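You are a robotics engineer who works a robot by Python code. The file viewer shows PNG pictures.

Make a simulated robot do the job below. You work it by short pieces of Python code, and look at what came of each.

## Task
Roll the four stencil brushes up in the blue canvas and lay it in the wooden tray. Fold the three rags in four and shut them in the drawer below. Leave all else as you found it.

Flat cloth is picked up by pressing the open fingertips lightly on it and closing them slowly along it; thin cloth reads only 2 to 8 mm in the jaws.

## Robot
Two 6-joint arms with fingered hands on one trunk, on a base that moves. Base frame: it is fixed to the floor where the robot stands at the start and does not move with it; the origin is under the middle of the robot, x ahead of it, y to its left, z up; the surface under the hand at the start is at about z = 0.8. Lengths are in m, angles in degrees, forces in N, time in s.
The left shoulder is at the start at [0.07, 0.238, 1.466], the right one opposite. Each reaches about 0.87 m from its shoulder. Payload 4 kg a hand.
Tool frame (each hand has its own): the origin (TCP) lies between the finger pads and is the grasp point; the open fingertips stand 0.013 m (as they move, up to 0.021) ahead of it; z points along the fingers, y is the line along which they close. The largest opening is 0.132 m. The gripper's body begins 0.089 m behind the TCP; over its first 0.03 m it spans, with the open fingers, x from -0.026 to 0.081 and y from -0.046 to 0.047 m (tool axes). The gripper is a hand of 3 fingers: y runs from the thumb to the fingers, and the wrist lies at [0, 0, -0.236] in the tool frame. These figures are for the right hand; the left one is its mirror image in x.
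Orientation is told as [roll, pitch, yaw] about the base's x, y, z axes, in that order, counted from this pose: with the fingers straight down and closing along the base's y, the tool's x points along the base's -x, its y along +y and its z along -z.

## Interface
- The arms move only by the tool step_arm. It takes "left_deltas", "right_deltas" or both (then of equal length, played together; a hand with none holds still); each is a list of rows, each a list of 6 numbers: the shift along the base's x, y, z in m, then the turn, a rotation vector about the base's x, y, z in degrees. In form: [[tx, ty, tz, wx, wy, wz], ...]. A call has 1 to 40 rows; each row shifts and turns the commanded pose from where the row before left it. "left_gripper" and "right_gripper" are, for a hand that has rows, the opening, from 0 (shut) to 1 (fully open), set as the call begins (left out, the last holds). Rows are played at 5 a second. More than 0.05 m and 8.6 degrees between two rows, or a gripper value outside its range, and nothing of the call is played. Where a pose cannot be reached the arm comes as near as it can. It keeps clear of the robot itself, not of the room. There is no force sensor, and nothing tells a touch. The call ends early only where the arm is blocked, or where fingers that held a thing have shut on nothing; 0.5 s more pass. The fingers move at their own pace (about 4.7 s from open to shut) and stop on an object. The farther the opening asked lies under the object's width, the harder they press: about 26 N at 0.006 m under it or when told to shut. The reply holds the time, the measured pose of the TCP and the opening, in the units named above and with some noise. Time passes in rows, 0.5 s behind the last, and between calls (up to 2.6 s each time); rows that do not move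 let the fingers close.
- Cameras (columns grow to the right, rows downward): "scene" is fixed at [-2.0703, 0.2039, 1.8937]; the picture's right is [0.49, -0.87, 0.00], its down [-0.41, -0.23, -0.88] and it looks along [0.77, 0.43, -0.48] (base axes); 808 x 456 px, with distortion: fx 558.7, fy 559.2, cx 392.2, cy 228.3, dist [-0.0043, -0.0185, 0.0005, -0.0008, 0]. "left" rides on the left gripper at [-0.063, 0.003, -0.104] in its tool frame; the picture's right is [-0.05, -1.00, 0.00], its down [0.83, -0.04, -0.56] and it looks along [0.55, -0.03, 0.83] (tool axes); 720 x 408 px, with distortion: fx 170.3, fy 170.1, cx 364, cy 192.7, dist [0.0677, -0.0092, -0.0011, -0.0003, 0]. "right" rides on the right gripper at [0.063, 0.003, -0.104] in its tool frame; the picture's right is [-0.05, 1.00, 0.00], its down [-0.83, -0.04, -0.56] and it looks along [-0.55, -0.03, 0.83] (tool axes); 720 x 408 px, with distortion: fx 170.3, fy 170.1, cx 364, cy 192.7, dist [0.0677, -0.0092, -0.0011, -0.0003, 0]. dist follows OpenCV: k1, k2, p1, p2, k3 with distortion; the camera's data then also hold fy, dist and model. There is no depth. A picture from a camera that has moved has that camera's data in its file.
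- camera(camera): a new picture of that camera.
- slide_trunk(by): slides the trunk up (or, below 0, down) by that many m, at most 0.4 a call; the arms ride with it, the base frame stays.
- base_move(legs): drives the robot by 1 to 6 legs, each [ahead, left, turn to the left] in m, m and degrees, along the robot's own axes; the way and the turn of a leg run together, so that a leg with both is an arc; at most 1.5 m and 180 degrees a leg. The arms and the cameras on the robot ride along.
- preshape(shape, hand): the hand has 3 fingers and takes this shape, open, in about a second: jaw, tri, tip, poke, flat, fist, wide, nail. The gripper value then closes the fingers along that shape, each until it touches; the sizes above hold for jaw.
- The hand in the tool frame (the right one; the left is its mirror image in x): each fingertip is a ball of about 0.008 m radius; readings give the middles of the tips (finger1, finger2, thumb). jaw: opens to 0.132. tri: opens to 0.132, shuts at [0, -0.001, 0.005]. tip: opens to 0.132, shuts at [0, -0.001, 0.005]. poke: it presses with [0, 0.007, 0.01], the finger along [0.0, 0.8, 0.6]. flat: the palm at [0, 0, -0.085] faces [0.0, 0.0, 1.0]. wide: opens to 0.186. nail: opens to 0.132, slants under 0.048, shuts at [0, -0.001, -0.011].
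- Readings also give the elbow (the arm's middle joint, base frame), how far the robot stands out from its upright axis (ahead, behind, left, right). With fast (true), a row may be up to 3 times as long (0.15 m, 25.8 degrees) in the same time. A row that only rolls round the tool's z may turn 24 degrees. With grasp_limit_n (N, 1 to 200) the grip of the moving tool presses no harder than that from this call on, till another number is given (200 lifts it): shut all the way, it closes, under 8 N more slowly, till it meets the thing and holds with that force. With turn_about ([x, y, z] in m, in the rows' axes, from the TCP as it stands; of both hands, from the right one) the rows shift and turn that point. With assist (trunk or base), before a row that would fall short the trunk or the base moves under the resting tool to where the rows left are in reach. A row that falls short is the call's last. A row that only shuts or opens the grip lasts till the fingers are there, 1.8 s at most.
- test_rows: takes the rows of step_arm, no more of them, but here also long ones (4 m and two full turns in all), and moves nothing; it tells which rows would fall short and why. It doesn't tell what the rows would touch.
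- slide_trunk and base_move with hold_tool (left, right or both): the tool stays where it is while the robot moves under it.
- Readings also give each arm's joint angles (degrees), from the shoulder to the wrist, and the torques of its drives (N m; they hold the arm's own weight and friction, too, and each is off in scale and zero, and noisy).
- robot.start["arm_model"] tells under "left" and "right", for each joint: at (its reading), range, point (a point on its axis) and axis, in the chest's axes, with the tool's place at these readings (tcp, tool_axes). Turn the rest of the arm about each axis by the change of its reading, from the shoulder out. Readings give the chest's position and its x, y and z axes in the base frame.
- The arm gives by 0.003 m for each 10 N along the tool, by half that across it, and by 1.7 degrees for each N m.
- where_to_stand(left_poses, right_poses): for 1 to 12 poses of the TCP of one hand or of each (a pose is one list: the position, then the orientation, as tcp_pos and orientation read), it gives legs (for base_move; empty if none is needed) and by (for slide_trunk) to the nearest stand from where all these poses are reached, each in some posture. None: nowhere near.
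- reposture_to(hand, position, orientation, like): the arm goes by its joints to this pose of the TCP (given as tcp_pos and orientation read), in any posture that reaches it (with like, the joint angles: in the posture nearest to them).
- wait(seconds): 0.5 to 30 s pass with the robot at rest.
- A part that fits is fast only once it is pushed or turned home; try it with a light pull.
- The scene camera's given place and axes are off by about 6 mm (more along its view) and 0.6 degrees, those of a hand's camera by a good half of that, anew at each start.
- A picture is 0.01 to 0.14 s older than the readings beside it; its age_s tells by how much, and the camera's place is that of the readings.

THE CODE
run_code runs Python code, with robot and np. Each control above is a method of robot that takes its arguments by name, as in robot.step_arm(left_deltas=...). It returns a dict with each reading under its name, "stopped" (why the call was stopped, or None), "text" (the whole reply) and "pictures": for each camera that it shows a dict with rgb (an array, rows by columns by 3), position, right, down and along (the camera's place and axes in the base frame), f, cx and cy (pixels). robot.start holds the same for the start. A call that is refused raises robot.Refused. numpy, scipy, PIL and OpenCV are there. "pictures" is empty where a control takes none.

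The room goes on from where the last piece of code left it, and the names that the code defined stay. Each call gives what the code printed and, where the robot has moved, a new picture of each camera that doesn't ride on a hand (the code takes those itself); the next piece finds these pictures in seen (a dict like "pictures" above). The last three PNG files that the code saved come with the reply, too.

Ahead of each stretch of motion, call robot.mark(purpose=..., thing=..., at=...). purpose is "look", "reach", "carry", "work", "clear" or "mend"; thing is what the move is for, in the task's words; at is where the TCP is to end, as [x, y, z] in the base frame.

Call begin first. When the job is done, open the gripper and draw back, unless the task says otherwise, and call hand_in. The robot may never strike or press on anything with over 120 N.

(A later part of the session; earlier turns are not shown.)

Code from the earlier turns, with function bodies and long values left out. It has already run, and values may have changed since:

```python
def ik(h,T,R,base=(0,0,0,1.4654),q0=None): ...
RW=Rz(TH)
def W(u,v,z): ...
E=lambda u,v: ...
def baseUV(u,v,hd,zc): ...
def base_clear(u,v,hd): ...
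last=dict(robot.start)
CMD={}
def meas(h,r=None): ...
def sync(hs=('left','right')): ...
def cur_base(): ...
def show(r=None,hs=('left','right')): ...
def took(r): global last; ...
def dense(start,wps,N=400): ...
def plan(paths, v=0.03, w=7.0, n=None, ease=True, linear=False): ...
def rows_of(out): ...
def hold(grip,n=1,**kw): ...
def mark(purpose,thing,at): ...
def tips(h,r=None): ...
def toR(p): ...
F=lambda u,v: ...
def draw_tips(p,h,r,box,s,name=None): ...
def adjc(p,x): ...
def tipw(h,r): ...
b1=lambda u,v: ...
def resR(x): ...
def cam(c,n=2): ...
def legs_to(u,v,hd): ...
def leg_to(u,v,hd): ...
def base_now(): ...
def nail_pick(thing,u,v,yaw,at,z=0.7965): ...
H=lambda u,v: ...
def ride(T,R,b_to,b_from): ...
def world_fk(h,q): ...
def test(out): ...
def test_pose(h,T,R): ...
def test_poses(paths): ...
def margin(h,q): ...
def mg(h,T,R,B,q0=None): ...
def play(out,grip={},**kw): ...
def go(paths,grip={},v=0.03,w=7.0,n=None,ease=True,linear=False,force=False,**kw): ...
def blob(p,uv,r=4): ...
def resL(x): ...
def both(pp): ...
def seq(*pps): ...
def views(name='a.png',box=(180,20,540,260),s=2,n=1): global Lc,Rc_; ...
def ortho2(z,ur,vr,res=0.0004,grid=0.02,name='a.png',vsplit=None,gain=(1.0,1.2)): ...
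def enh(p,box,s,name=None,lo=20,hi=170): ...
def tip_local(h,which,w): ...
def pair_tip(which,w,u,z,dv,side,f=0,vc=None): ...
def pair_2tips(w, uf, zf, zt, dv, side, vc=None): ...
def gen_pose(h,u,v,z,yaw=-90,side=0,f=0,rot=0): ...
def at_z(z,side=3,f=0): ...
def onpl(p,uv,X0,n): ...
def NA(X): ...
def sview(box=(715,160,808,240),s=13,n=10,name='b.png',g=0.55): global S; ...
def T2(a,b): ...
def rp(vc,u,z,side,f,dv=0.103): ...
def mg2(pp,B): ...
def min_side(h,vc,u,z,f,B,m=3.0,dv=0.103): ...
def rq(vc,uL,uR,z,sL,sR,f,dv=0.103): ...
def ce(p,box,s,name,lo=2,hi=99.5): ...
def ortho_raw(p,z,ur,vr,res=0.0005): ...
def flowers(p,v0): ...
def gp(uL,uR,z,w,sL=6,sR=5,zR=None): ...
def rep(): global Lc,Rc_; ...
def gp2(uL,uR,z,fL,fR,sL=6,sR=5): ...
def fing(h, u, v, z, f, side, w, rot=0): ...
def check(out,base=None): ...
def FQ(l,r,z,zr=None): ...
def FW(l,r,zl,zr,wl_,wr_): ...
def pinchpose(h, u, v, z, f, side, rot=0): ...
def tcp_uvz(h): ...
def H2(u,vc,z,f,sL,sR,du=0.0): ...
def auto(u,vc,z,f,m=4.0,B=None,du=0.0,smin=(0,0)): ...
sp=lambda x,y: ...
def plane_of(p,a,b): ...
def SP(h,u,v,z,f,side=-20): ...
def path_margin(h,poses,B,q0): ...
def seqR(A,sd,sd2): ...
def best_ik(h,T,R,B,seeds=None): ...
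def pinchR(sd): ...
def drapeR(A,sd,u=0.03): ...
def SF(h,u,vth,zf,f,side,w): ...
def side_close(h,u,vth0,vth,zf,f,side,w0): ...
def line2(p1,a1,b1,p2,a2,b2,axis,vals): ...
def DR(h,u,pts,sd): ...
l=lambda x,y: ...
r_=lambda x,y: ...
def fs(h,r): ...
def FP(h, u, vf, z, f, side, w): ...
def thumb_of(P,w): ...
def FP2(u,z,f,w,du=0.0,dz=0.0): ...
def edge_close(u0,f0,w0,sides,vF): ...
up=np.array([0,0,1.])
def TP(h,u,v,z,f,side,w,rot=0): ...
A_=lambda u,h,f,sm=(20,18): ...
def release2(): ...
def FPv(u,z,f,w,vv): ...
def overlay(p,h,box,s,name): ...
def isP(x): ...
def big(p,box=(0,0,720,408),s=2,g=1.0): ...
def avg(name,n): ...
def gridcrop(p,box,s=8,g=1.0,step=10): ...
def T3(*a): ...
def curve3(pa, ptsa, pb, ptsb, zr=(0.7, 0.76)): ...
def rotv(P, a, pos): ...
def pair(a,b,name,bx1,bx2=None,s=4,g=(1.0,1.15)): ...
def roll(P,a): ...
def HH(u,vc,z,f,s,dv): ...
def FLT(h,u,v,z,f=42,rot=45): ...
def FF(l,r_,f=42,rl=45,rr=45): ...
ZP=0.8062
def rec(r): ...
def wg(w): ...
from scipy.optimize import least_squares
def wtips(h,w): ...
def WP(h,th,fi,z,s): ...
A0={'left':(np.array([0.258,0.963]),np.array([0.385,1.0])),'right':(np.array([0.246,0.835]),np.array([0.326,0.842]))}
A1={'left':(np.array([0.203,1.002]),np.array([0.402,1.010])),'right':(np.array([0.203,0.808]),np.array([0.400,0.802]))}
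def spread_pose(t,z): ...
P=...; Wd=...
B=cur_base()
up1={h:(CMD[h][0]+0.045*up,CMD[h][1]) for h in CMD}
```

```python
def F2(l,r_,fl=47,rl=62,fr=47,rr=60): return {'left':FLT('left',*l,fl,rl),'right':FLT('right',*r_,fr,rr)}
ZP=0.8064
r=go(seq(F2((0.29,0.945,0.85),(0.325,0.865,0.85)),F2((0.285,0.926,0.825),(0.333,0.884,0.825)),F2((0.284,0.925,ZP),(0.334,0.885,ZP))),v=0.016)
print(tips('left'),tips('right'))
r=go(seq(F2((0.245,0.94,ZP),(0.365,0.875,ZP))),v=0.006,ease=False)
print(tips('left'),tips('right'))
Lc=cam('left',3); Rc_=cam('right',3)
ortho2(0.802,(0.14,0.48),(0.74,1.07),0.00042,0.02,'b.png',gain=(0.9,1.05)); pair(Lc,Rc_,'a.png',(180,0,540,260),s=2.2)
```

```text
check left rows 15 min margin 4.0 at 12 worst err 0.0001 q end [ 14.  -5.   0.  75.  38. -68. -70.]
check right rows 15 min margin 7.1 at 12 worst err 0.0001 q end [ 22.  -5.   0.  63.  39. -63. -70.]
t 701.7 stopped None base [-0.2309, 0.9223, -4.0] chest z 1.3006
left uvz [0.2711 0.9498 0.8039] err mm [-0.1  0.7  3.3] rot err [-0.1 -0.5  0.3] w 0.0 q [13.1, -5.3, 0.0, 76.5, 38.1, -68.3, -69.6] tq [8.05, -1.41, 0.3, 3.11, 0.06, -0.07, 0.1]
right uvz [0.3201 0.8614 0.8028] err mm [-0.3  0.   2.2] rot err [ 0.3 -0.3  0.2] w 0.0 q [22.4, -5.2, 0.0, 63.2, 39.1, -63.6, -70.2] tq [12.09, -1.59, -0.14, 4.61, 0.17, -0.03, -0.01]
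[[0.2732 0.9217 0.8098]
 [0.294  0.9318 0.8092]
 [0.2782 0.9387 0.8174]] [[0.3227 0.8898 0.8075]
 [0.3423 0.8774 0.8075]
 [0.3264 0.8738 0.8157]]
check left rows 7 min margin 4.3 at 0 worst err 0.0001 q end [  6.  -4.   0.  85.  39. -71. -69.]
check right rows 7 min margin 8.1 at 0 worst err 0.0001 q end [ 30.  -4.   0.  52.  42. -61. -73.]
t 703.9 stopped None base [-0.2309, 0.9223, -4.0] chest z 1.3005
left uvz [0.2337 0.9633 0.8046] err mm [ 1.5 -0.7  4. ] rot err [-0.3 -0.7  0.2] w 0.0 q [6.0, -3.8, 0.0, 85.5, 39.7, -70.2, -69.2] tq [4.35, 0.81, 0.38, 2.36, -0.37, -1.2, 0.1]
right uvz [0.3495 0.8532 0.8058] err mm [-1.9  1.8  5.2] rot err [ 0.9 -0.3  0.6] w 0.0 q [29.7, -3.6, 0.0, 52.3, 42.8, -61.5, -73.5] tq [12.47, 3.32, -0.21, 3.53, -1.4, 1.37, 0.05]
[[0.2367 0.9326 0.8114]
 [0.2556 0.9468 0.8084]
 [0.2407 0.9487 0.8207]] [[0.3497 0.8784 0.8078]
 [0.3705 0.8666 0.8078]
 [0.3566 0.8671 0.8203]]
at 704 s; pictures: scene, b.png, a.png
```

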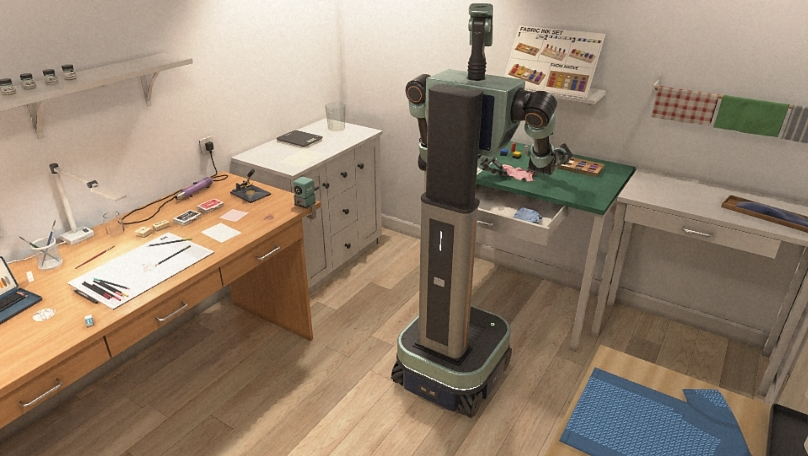

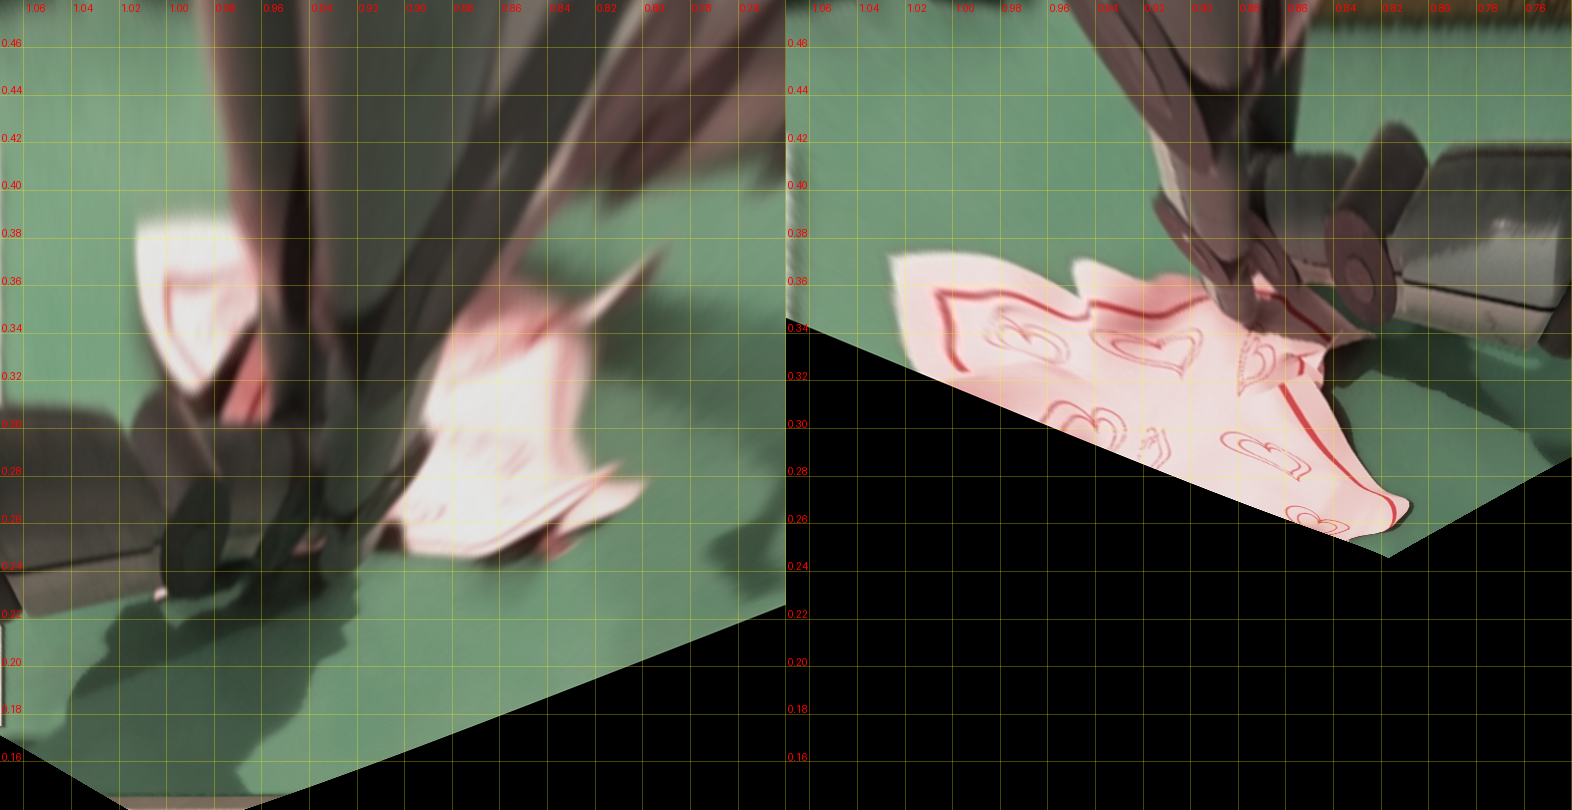

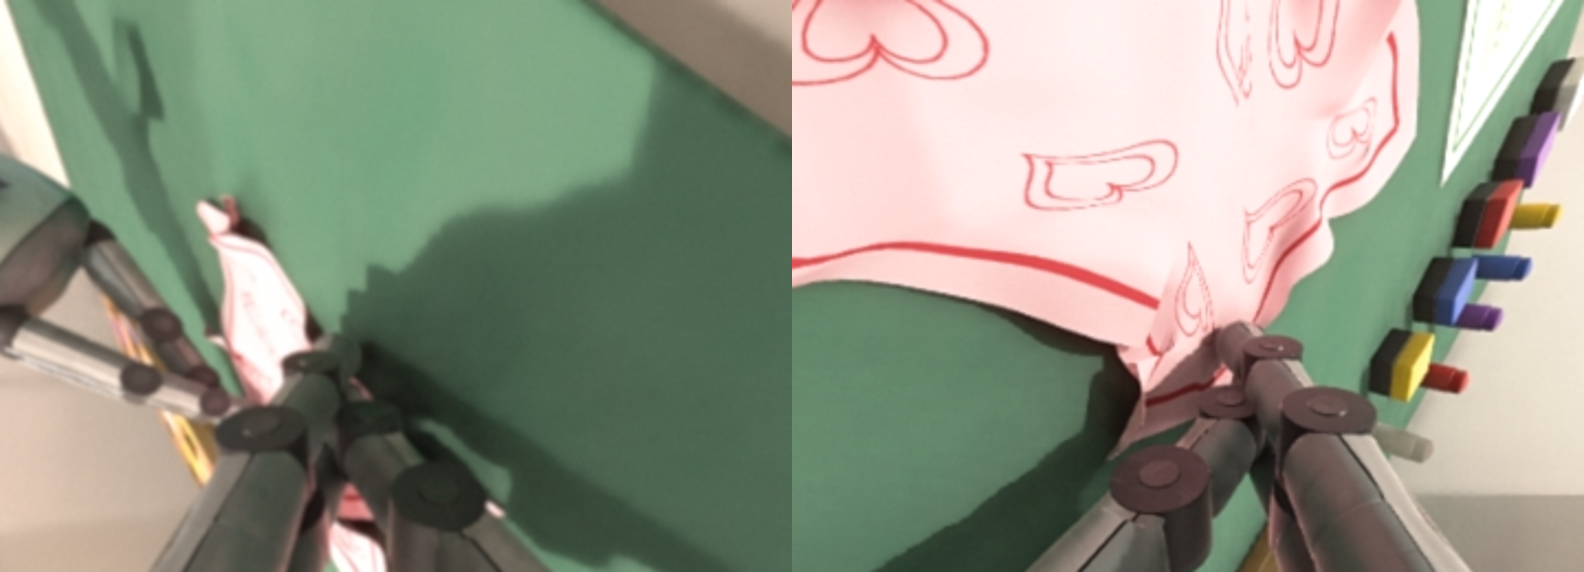

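```python
up1={h:(CMD[h][0]+0.03*up,CMD[h][1]) for h in CMD}
r=go(seq(up1,F2((0.30,1.01,0.915),(0.31,0.80,0.915),fl=30,rl=55,fr=30,rr=55)),v=0.025)
Lc=cam('left',5); Rc_=cam('right',5)
ortho2(0.806,(0.14,0.48),(0.74,1.07),0.00042,0.02,'b.png',gain=(0.9,1.05))
```

```text
check left rows 9 min margin 3.2 at 4 worst err 0.0001 q end [ 22.  -2.   0.  93.  22. -96. -49.]
check right rows 9 min margin 9.1 at 5 worst err 0.0001 q end [ 23.  -2.   0.  91.  22. -96. -48.]
t 706.6 stopped None base [-0.2309, 0.9223, -4.0] chest z 1.3004
left uvz [0.2846 1.0331 0.9174] err mm [ 0.6  0.4 -0.1] rot err [-0.1  0.2  0.2] w 0.0 q [21.7, -1.9, 0.0, 94.0, 22.4, -96.8, -48.0] tq [12.24, -0.89, 0.34, 5.78, 0.34, 0.27, 0.06]
right uvz [0.2942 0.7768 0.9168] err mm [ 0.1 -0.4 -0.7] rot err [ 0.3  0.2 -0.2] w 0.126 q [23.1, -2.3, 0.0, 91.8, 22.2, -95.8, -48.1] tq [14.19, -0.9, -0.15, 6.28, 0.38, 0.3, 0.0]
at 707 s; pictures: scene, b.png
```

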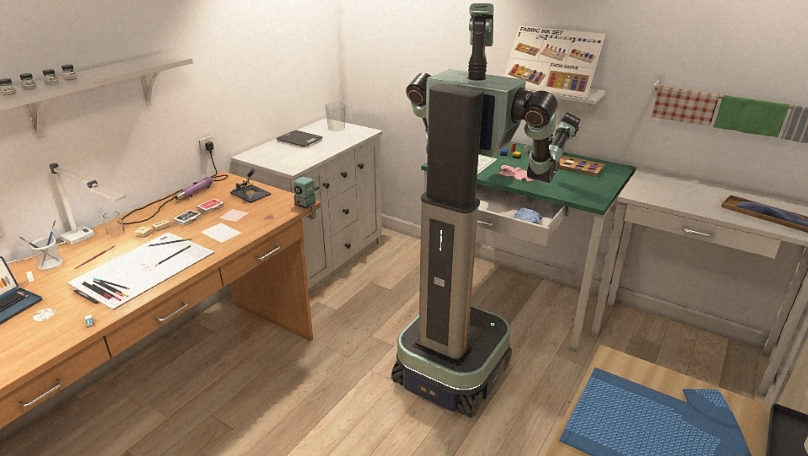

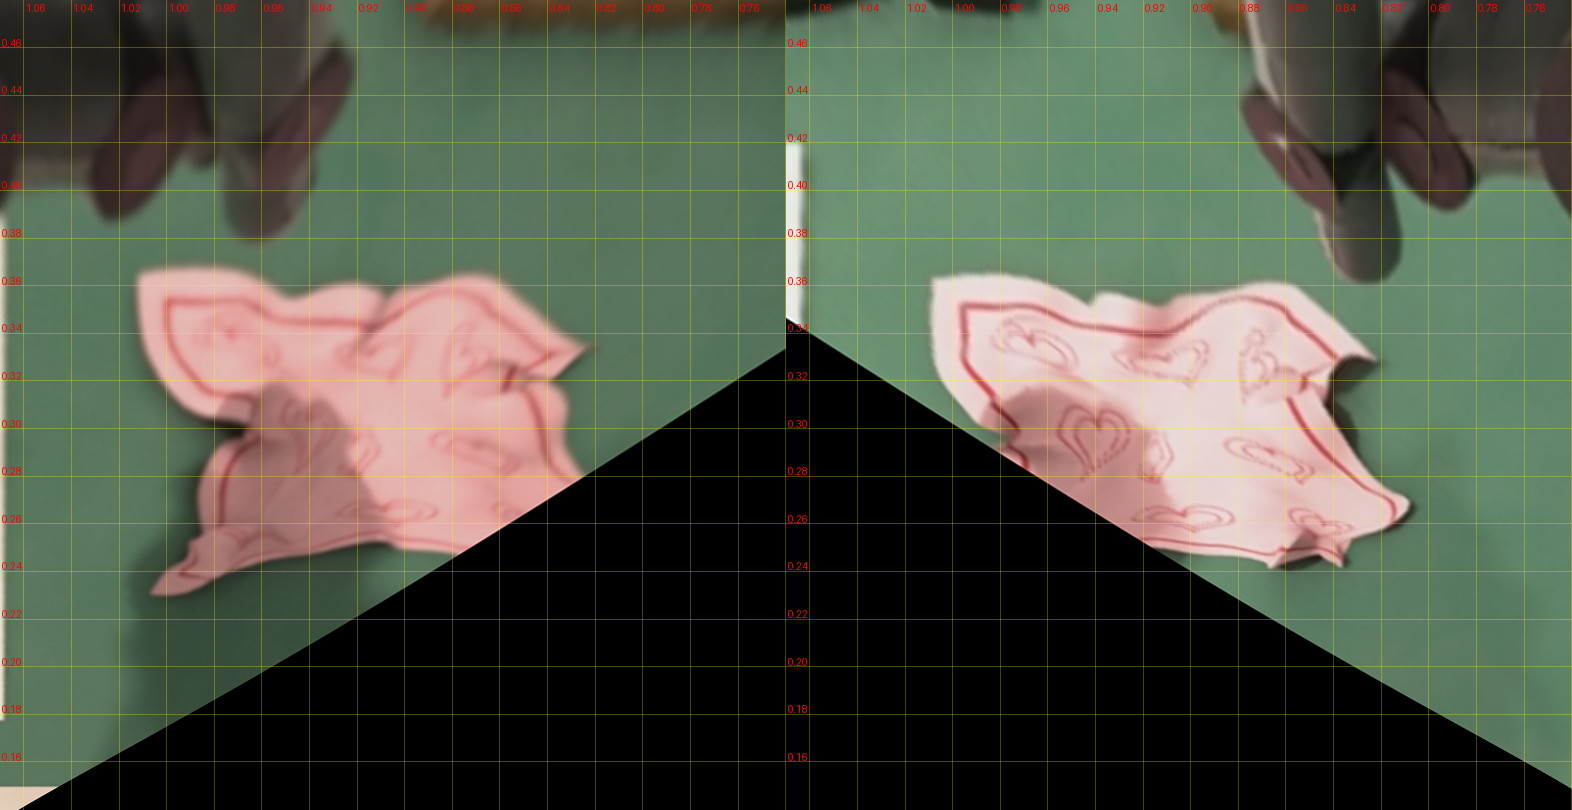

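```python
kw=dict(fl=47,rl=64,fr=51,rr=69)
r=go(seq(F2((0.335,0.935,0.855),(0.275,0.87,0.855),**kw),F2((0.341,0.912,0.825),(0.265,0.903,0.825),**kw),F2((0.341,0.911,ZP),(0.265,0.904,ZP),**kw)),v=0.016)
print(tips('left'),tips('right'))
r=go(seq(F2((0.367,0.909,ZP),(0.235,0.905,ZP),**kw)),v=0.005,ease=False)
print(tips('left'),tips('right'))
Lc=cam('left',3); Rc_=cam('right',3)
ortho2(0.804,(0.14,0.48),(0.74,1.07),0.00042,0.02,'b.png',gain=(0.9,1.05)); pair(Lc,Rc_,'a.png',(100,0,620,300),s=1.55)
```

```text
check left rows 13 min margin 6.1 at 10 worst err 0.0001 q end [ 27.  -6.   0.  55.  40. -64. -75.]
check right rows 13 min margin 6.3 at 10 worst err 0.0001 q end [ 13.  -5.   0.  73.  45. -70. -78.]
t 709.7 stopped None base [-0.2309, 0.9223, -4.0] chest z 1.3008
left uvz [0.3288 0.9367 0.805 ] err mm [-0.3  1.2  4.4] rot err [ 0.  -0.5 -0. ] w 0.0 q [26.9, -5.4, 0.0, 56.6, 40.3, -64.4, -74.6] tq [10.06, -2.58, 0.34, 3.13, 0.14, -0.14, 0.16]
right uvz [0.2552 0.8782 0.804 ] err mm [-0.2 -0.8  5.2] rot err [ 0.2 -0.3  0.1] w 0.126 q [13.6, -5.2, 0.0, 73.5, 44.7, -70.6, -77.9] tq [8.25, -1.34, -0.17, 2.97, -0.42, -0.15, -0.05]
[[0.3302 0.9051 0.8129]
 [0.3479 0.924  0.807 ]
 [0.3357 0.9219 0.8234]] [[0.251  0.9006 0.8075]
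 [0.275  0.8969 0.8091]
 [0.2601 0.8918 0.8227]]
check left rows 7 min margin 6.8 at 0 worst err 0.0001 q end [ 35.  -5.   0.  43.  43. -60. -78.]
check right rows 7 min margin 5.8 at 6 worst err 0.0001 q end [  8.  -6.   0.  80.  43. -71. -77.]
t 711.8 stopped None base [-0.2308, 0.9224, -4.0] chest z 1.3006
left uvz [0.3542 0.9326 0.8045] err mm [-0.9 -0.9  3.9] rot err [-0.3 -0.4 -0.3] w 0.0 q [34.0, -5.3, 0.0, 45.2, 42.5, -61.2, -77.7] tq [13.12, 0.5, 0.34, 3.7, -0.55, 0.89, 0.25]
right uvz [0.2284 0.8811 0.8044] err mm [3.  1.1 5.6] rot err [ 0.5 -0.5 -0.4] w 0.0 q [7.8, -6.1, 0.0, 80.7, 43.8, -71.4, -77.0] tq [3.67, -0.09, -0.19, 2.56, -0.87, -1.58, -0.08]
[[0.3552 0.9026 0.8099]
 [0.3745 0.9172 0.8061]
 [0.3614 0.9179 0.82  ]] [[0.2254 0.9066 0.8086]
 [0.2486 0.8982 0.8078]
 [0.2336 0.8955 0.8224]]
at 712 s; pictures: scene, b.png, a.png
```

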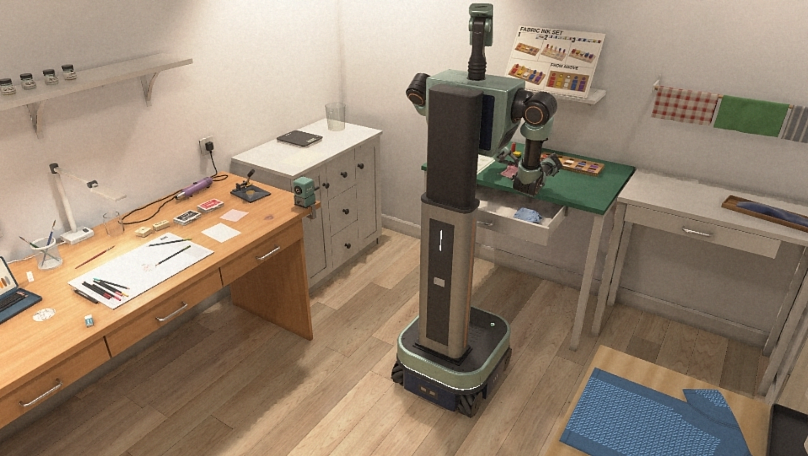

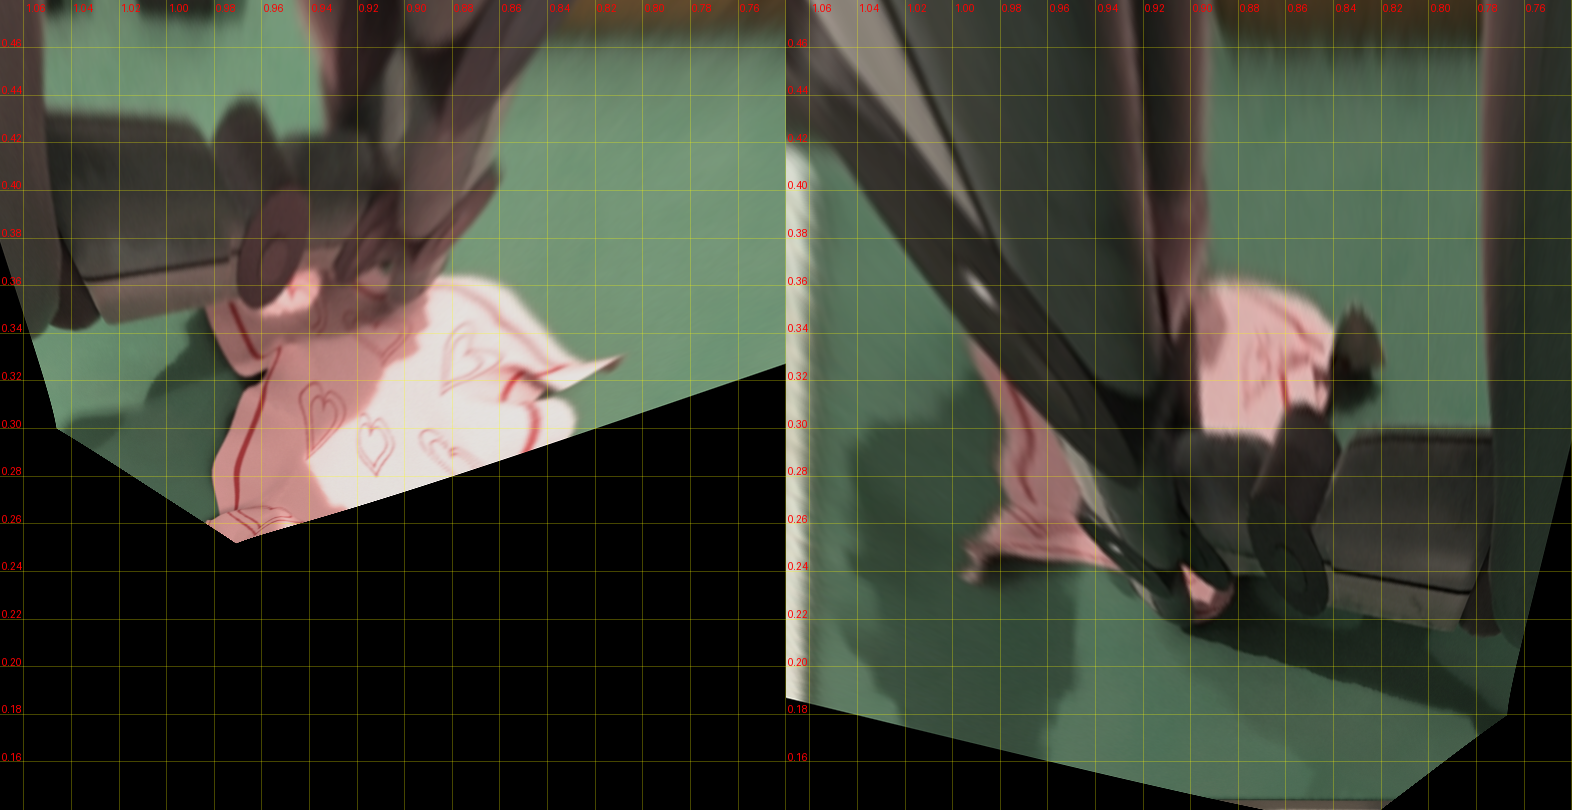

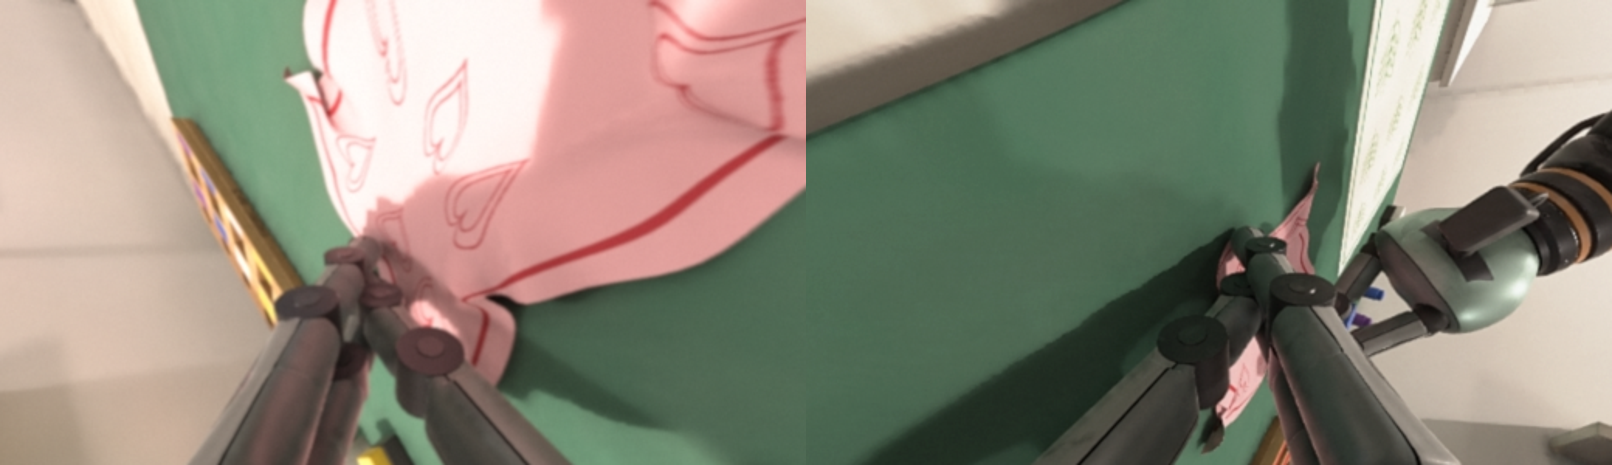

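```python
up1={h:(CMD[h][0]+0.03*up,CMD[h][1]) for h in CMD}
PU={'left':gen_pose('left',0.30,1.0,0.915,side=40,f=4),'right':gen_pose('right',0.30,0.815,0.915,side=40,f=4)}
r=go(seq(up1,PU),v=0.025)
r=took(robot.preshape(shape='jaw',hand='left')); r=took(robot.preshape(shape='jaw',hand='right'))
Lc=cam('left',5); Rc_=cam('right',5)
ortho2(0.806,(0.14,0.48),(0.74,1.07),0.00042,0.02,'b.png',gain=(0.9,1.05)); print(last['left_fingertips'],last['right_fingertips'])
```

```text
check left rows 14 min margin 7.7 at 3 worst err 0.0001 q end [ 34.   1.   0.  70.  41. -98.   6.]
check right rows 14 min margin 4.0 at 4 worst err 0.0001 q end [ 33.   1.   0.  71.  41. -97.   6.]
t 715.3 stopped None base [-0.2309, 0.9223, -4.0] chest z 1.3004
left uvz [0.3004 0.9996 0.9141] err mm [ 0.4 -0.4 -0.9] rot err [ 0.1  0.2 -0.1] w 0.0 q [33.3, 1.3, 0.0, 70.7, 41.5, -98.1, 6.0] tq [15.78, 0.64, 0.33, 5.3, 0.64, 0.07, 0.02]
right uvz [0.2997 0.815  0.9148] err mm [-0.3 -0.  -0.2] rot err [-0.1  0.   0.3] w 0.126 q [33.0, 0.4, 0.0, 71.5, 40.7, -98.0, 6.5] tq [16.65, 0.57, -0.19, 6.51, 0.68, 0.22, -0.03]
[[-0.012, 0.0738, 0.0062], [0.012, 0.0752, 0.0049], [0.0001, -0.0747, 0.0055]] [[0.0114, 0.0742, 0.0027], [-0.012, 0.0753, 0.0055], [-0.0006, -0.0681, 0.0081]]
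at 717 s; pictures: scene, b.png
```

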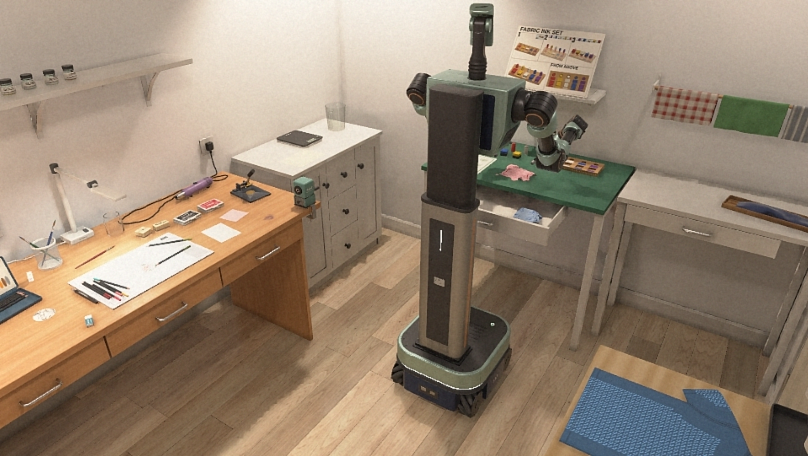

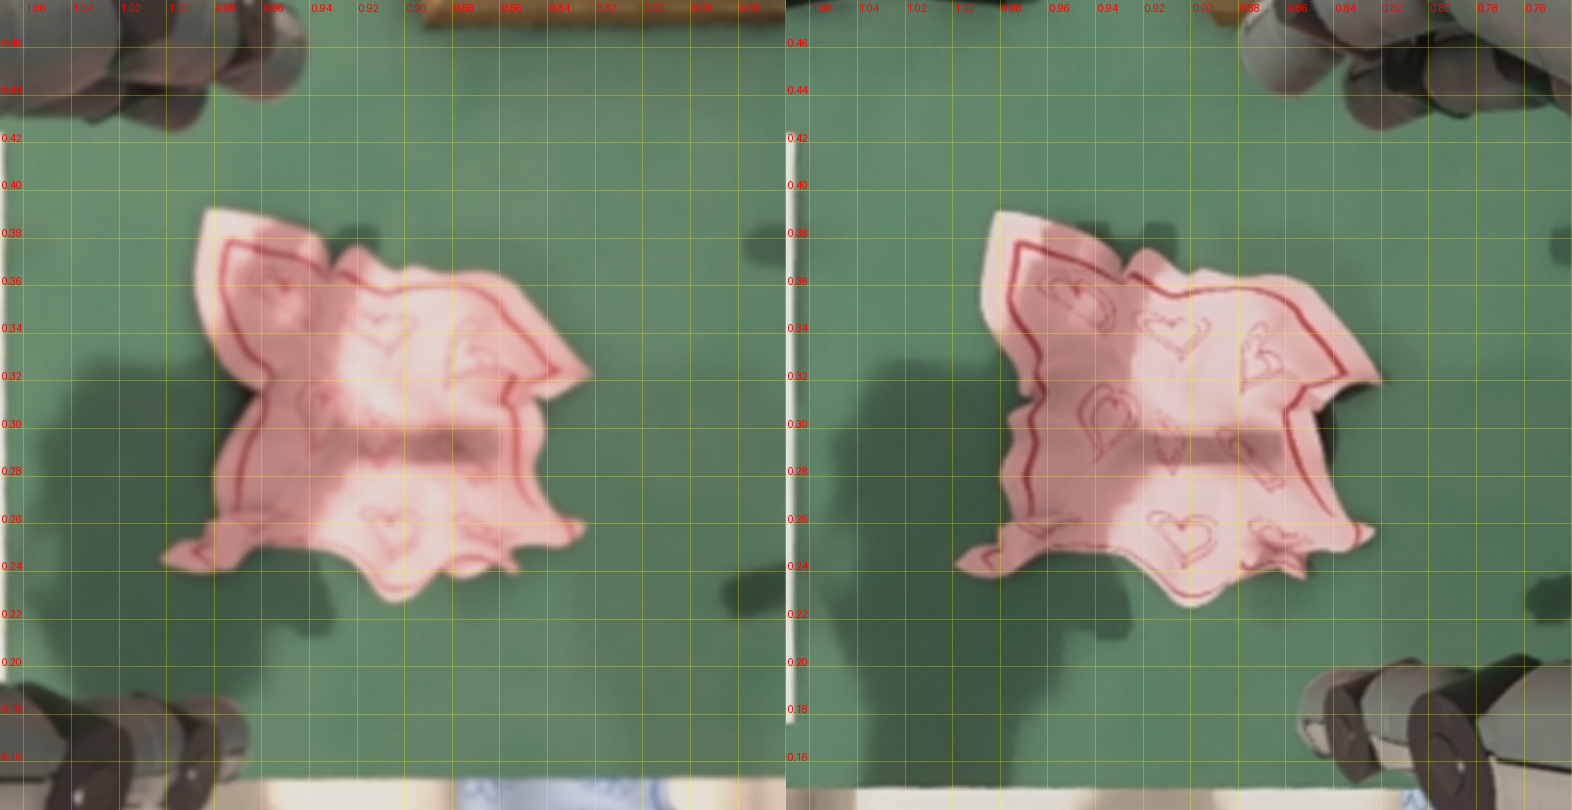

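```python
A0={'left':(np.array([0.260,0.962]),np.array([0.364,0.960])),'right':(np.array([0.257,0.862]),np.array([0.338,0.862]))}
A1={'left':(np.array([0.207,0.998]),np.array([0.400,1.002])),'right':(np.array([0.207,0.815]),np.array([0.398,0.812]))}
def spread_pose(t,z,s=56):
    P={};Wd={}
    for h in A0: P[h],Wd[h]=WP(h,A0[h][0]+(A1[h][0]-A0[h][0])*t,A0[h][1]+(A1[h][1]-A0[h][1])*t,z,s)
    return P,Wd
B=baseUV(-0.30,0.902,0,1.24)
for t in (0,0.5,1):
    P,Wd=spread_pose(t,0.806); print(Wd,[(round(margin(h,q),1),round(e,4),q.round().tolist()) for h in P for q,e in [ik(h,*P[h],B,list(last[h+'_joint angles']))]])
r=took(robot.preshape(shape='wide',hand='left')); r=took(robot.preshape(shape='wide',hand='right'))
r=took(robot.slide_trunk(by=-0.06)); sync()
P,Wd=spread_pose(0,0.838)
r=go(both(P),{h:wg(Wd[h]) for h in Wd},n=18); print(tips('left'),tips('right'))
P,Wd=spread_pose(0,0.8058)
r=go(both(P),v=0.01); print(tips('left'),tips('right'))
Lc=cam('left',3); Rc_=cam('right',3)
ortho2(0.803,(0.14,0.48),(0.74,1.07),0.00042,0.02,'b.png',gain=(0.9,1.05))
```

```text
{'left': np.float64(0.08631989120000115), 'right': np.float64(0.06309993770616501)} [(np.float64(17.9), np.float64(0.0), [41.0, 2.0, 0.0, 40.0, 58.0, -87.0, -15.0]), (np.float64(17.3), np.float64(0.0), [35.0, -0.0, 0.0, 50.0, 56.0, -87.0, -12.0])]
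{'left': np.float64(0.13101474349628403), 'right': np.float64(0.11847416699983852)} [(np.float64(19.2), np.float64(0.0001), [39.0, 4.0, 0.0, 44.0, 59.0, -88.0, -11.0]), (np.float64(19.9), np.float64(0.0), [36.0, 2.0, 0.0, 50.0, 58.0, -88.0, -9.0])]
{'left': np.float64(0.17565665134319758), 'right': np.float64(0.17363693481188588)} [(np.float64(19.6), np.float64(0.0001), [37.0, 5.0, 0.0, 46.0, 60.0, -87.0, -10.0]), (np.float64(21.5), np.float64(0.0001), [37.0, 4.0, 0.0, 47.0, 59.0, -87.0, -10.0])]
check left rows 18 min margin 15.2 at 0 worst err 0.0001 q end [ 40.   2.   0.  49.  57. -91.  -9.]
check right rows 18 min margin 17.2 at 0 worst err 0.0001 q end [ 34.   0.   0.  58.  57. -91.  -6.]
t 724.1 stopped None base [-0.2308, 0.9223, -4.0] chest z 1.2403
left uvz [0.3116 0.961  0.8448] err mm [-0.1 -0.4 -0.7] rot err [0.2 0.1 0.3] w 0.0857 q [38.5, 1.6, 0.0, 51.6, 57.2, -91.1, -7.7] tq [16.6, -0.11, 0.33, 5.28, 0.71, -0.03, 0.07]
right uvz [0.2969 0.8617 0.8453] err mm [-0.1  0.1 -0.2] rot err [ 0.   0.4 -0.1] w 0.0624 q [33.8, 0.1, 0.0, 59.4, 56.4, -91.1, -5.7] tq [16.58, -0.61, -0.13, 6.44, 0.81, -0.08, -0.01]
[[0.3612 0.9464 0.8568]
 [0.3626 0.9595 0.8362]
 [0.2598 0.9604 0.8366]] [[0.3339 0.8753 0.8572]
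 [0.337  0.8625 0.8368]
 [0.2578 0.8623 0.8378]]
check left rows 6 min margin 17.3 at 0 worst err 0.0001 q end [ 42.   1.   0.  40.  57. -87. -15.]
check right rows 6 min margin 17.3 at 0 worst err 0.0001 q end [ 35.   0.   0.  51.  57. -87. -12.]
t 725.8 stopped None base [-0.2309, 0.9223, -4.0] chest z 1.2406
left uvz [0.3114 0.9604 0.8162] err mm [-0.4 -0.9  2.9] rot err [-0.4  0.3  0.3] w 0.0857 q [40.6, 1.6, 0.0, 42.1, 57.9, -87.4, -13.7] tq [13.36, 0.63, 0.36, 3.41, -0.45, 0.18, -0.21]
right uvz [0.2968 0.8613 0.8169] err mm [-0.3 -0.3  3.6] rot err [0.3 0.7 0. ] w 0.0622 q [35.1, 0.2, 0.0, 51.7, 56.7, -87.8, -10.7] tq [12.72, 0.66, -0.19, 3.87, -0.53, 0.25, -0.19]
[[0.361  0.9461 0.8282]
 [0.3623 0.9589 0.8074]
 [0.2597 0.9603 0.8089]] [[0.3337 0.8749 0.8286]
 [0.3368 0.8622 0.8082]
 [0.2576 0.8618 0.8096]]
at 726 s; pictures: scene, b.png
```

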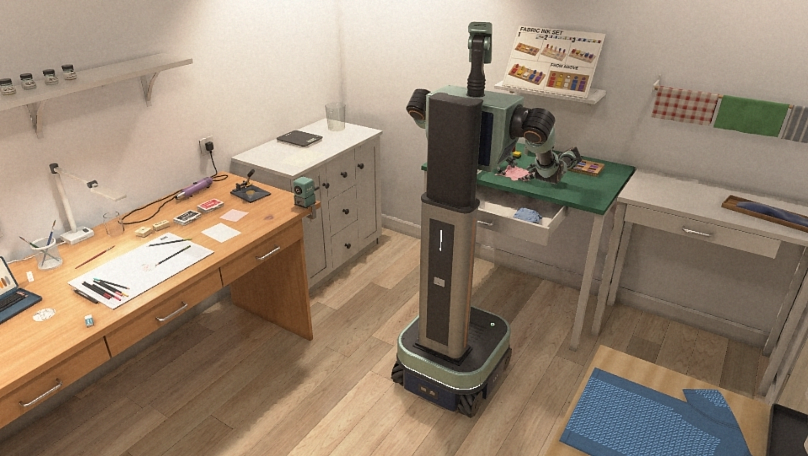

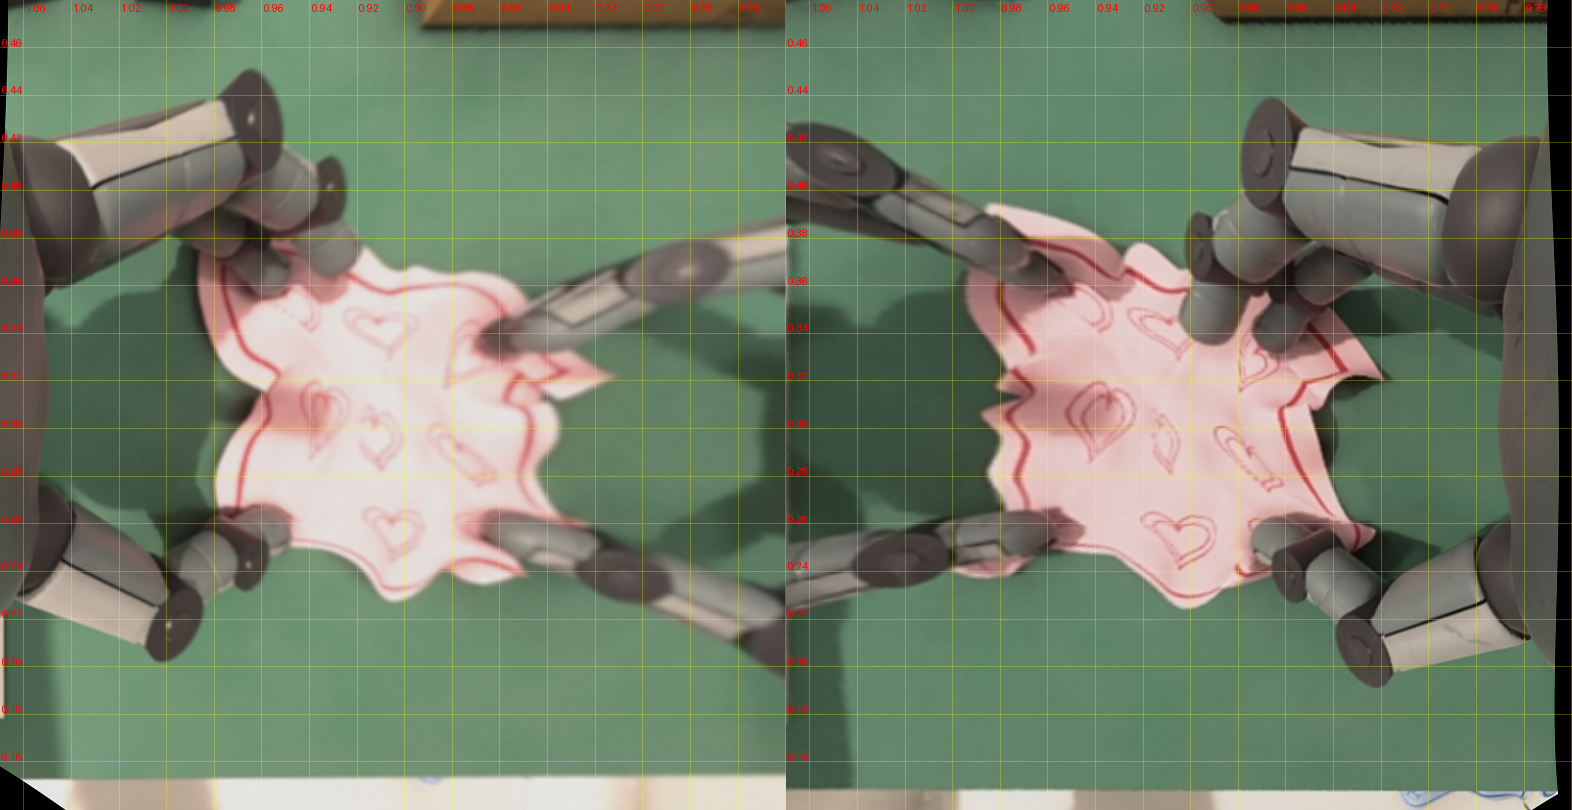

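```python
for t in (0.15,0.3):
    P,Wd=spread_pose(t,0.8056)
    r=go(both(P),{h:wg(Wd[h]) for h in Wd},n=3,ease=False); print(tips('left'),tips('right'))
Lc=cam('left',3); Rc_=cam('right',3)
ortho2(0.803,(0.14,0.48),(0.74,1.07),0.00042,0.02,'b.png',gain=(0.9,1.05))
```

```text
check left rows 3 min margin 17.7 at 0 worst err 0.0000 q end [ 41.   2.   0.  41.  58. -87. -14.]
check right rows 3 min margin 17.8 at 0 worst err 0.0001 q end [ 35.   1.   0.  51.  57. -87. -10.]
t 727.0 stopped None base [-0.2308, 0.9224, -4.0] chest z 1.2403
left uvz [0.3127 0.9656 0.8161] err mm [ 2.1 -1.7  3. ] rot err [-0.4  0.4  0.4] w 0.1005 q [39.9, 2.1, 0.0, 43.6, 58.2, -87.5, -12.1] tq [12.17, 1.9, 0.34, 3.92, -0.54, -0.39, -0.31]
right uvz [0.2999 0.8561 0.8171] err mm [1.9 1.8 4. ] rot err [ 0.4  0.5 -0.2] w 0.0806 q [35.1, 0.8, 0.0, 51.9, 57.3, -87.8, -9.2] tq [10.38, 2.64, -0.23, 3.92, -1.08, -0.97, -0.31]
[[0.3692 0.9524 0.8278]
 [0.3708 0.9643 0.8079]
 [0.2509 0.9649 0.8086]] [[0.3465 0.8697 0.8288]
 [0.3481 0.8561 0.8096]
 [0.25   0.8566 0.8105]]
check left rows 3 min margin 18.1 at 0 worst err 0.0000 q end [ 40.   3.   0.  43.  58. -87. -13.]
check right rows 3 min margin 18.5 at 0 worst err 0.0000 q end [ 35.   2.   0.  51.  58. -88. -10.]
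t 728.1 stopped None base [-0.2309, 0.9223, -4.0] chest z 1.2404
left uvz [0.309  0.971  0.8155] err mm [-0.4 -2.1  2.4] rot err [-0.2  0.4 -0. ] w 0.1159 q [39.2, 2.6, 0.0, 44.7, 58.3, -88.1, -11.3] tq [13.57, 3.13, 0.33, 3.59, -0.62, 0.26, -0.31]
right uvz [0.2993 0.8493 0.8162] err mm [0.4 2.3 3.1] rot err [ 0.5  0.7 -0.4] w 0.0988 q [35.3, 1.5, 0.0, 51.3, 58.0, -88.0, -8.4] tq [12.82, 3.49, -0.16, 4.13, -1.02, -0.36, -0.46]
[[0.3717 0.9565 0.8267]
 [0.3746 0.9695 0.8068]
 [0.2391 0.9711 0.8079]] [[0.3537 0.8622 0.8275]
 [0.3561 0.8486 0.8071]
 [0.2362 0.8498 0.8092]]
at 728 s; pictures: scene, b.png
```

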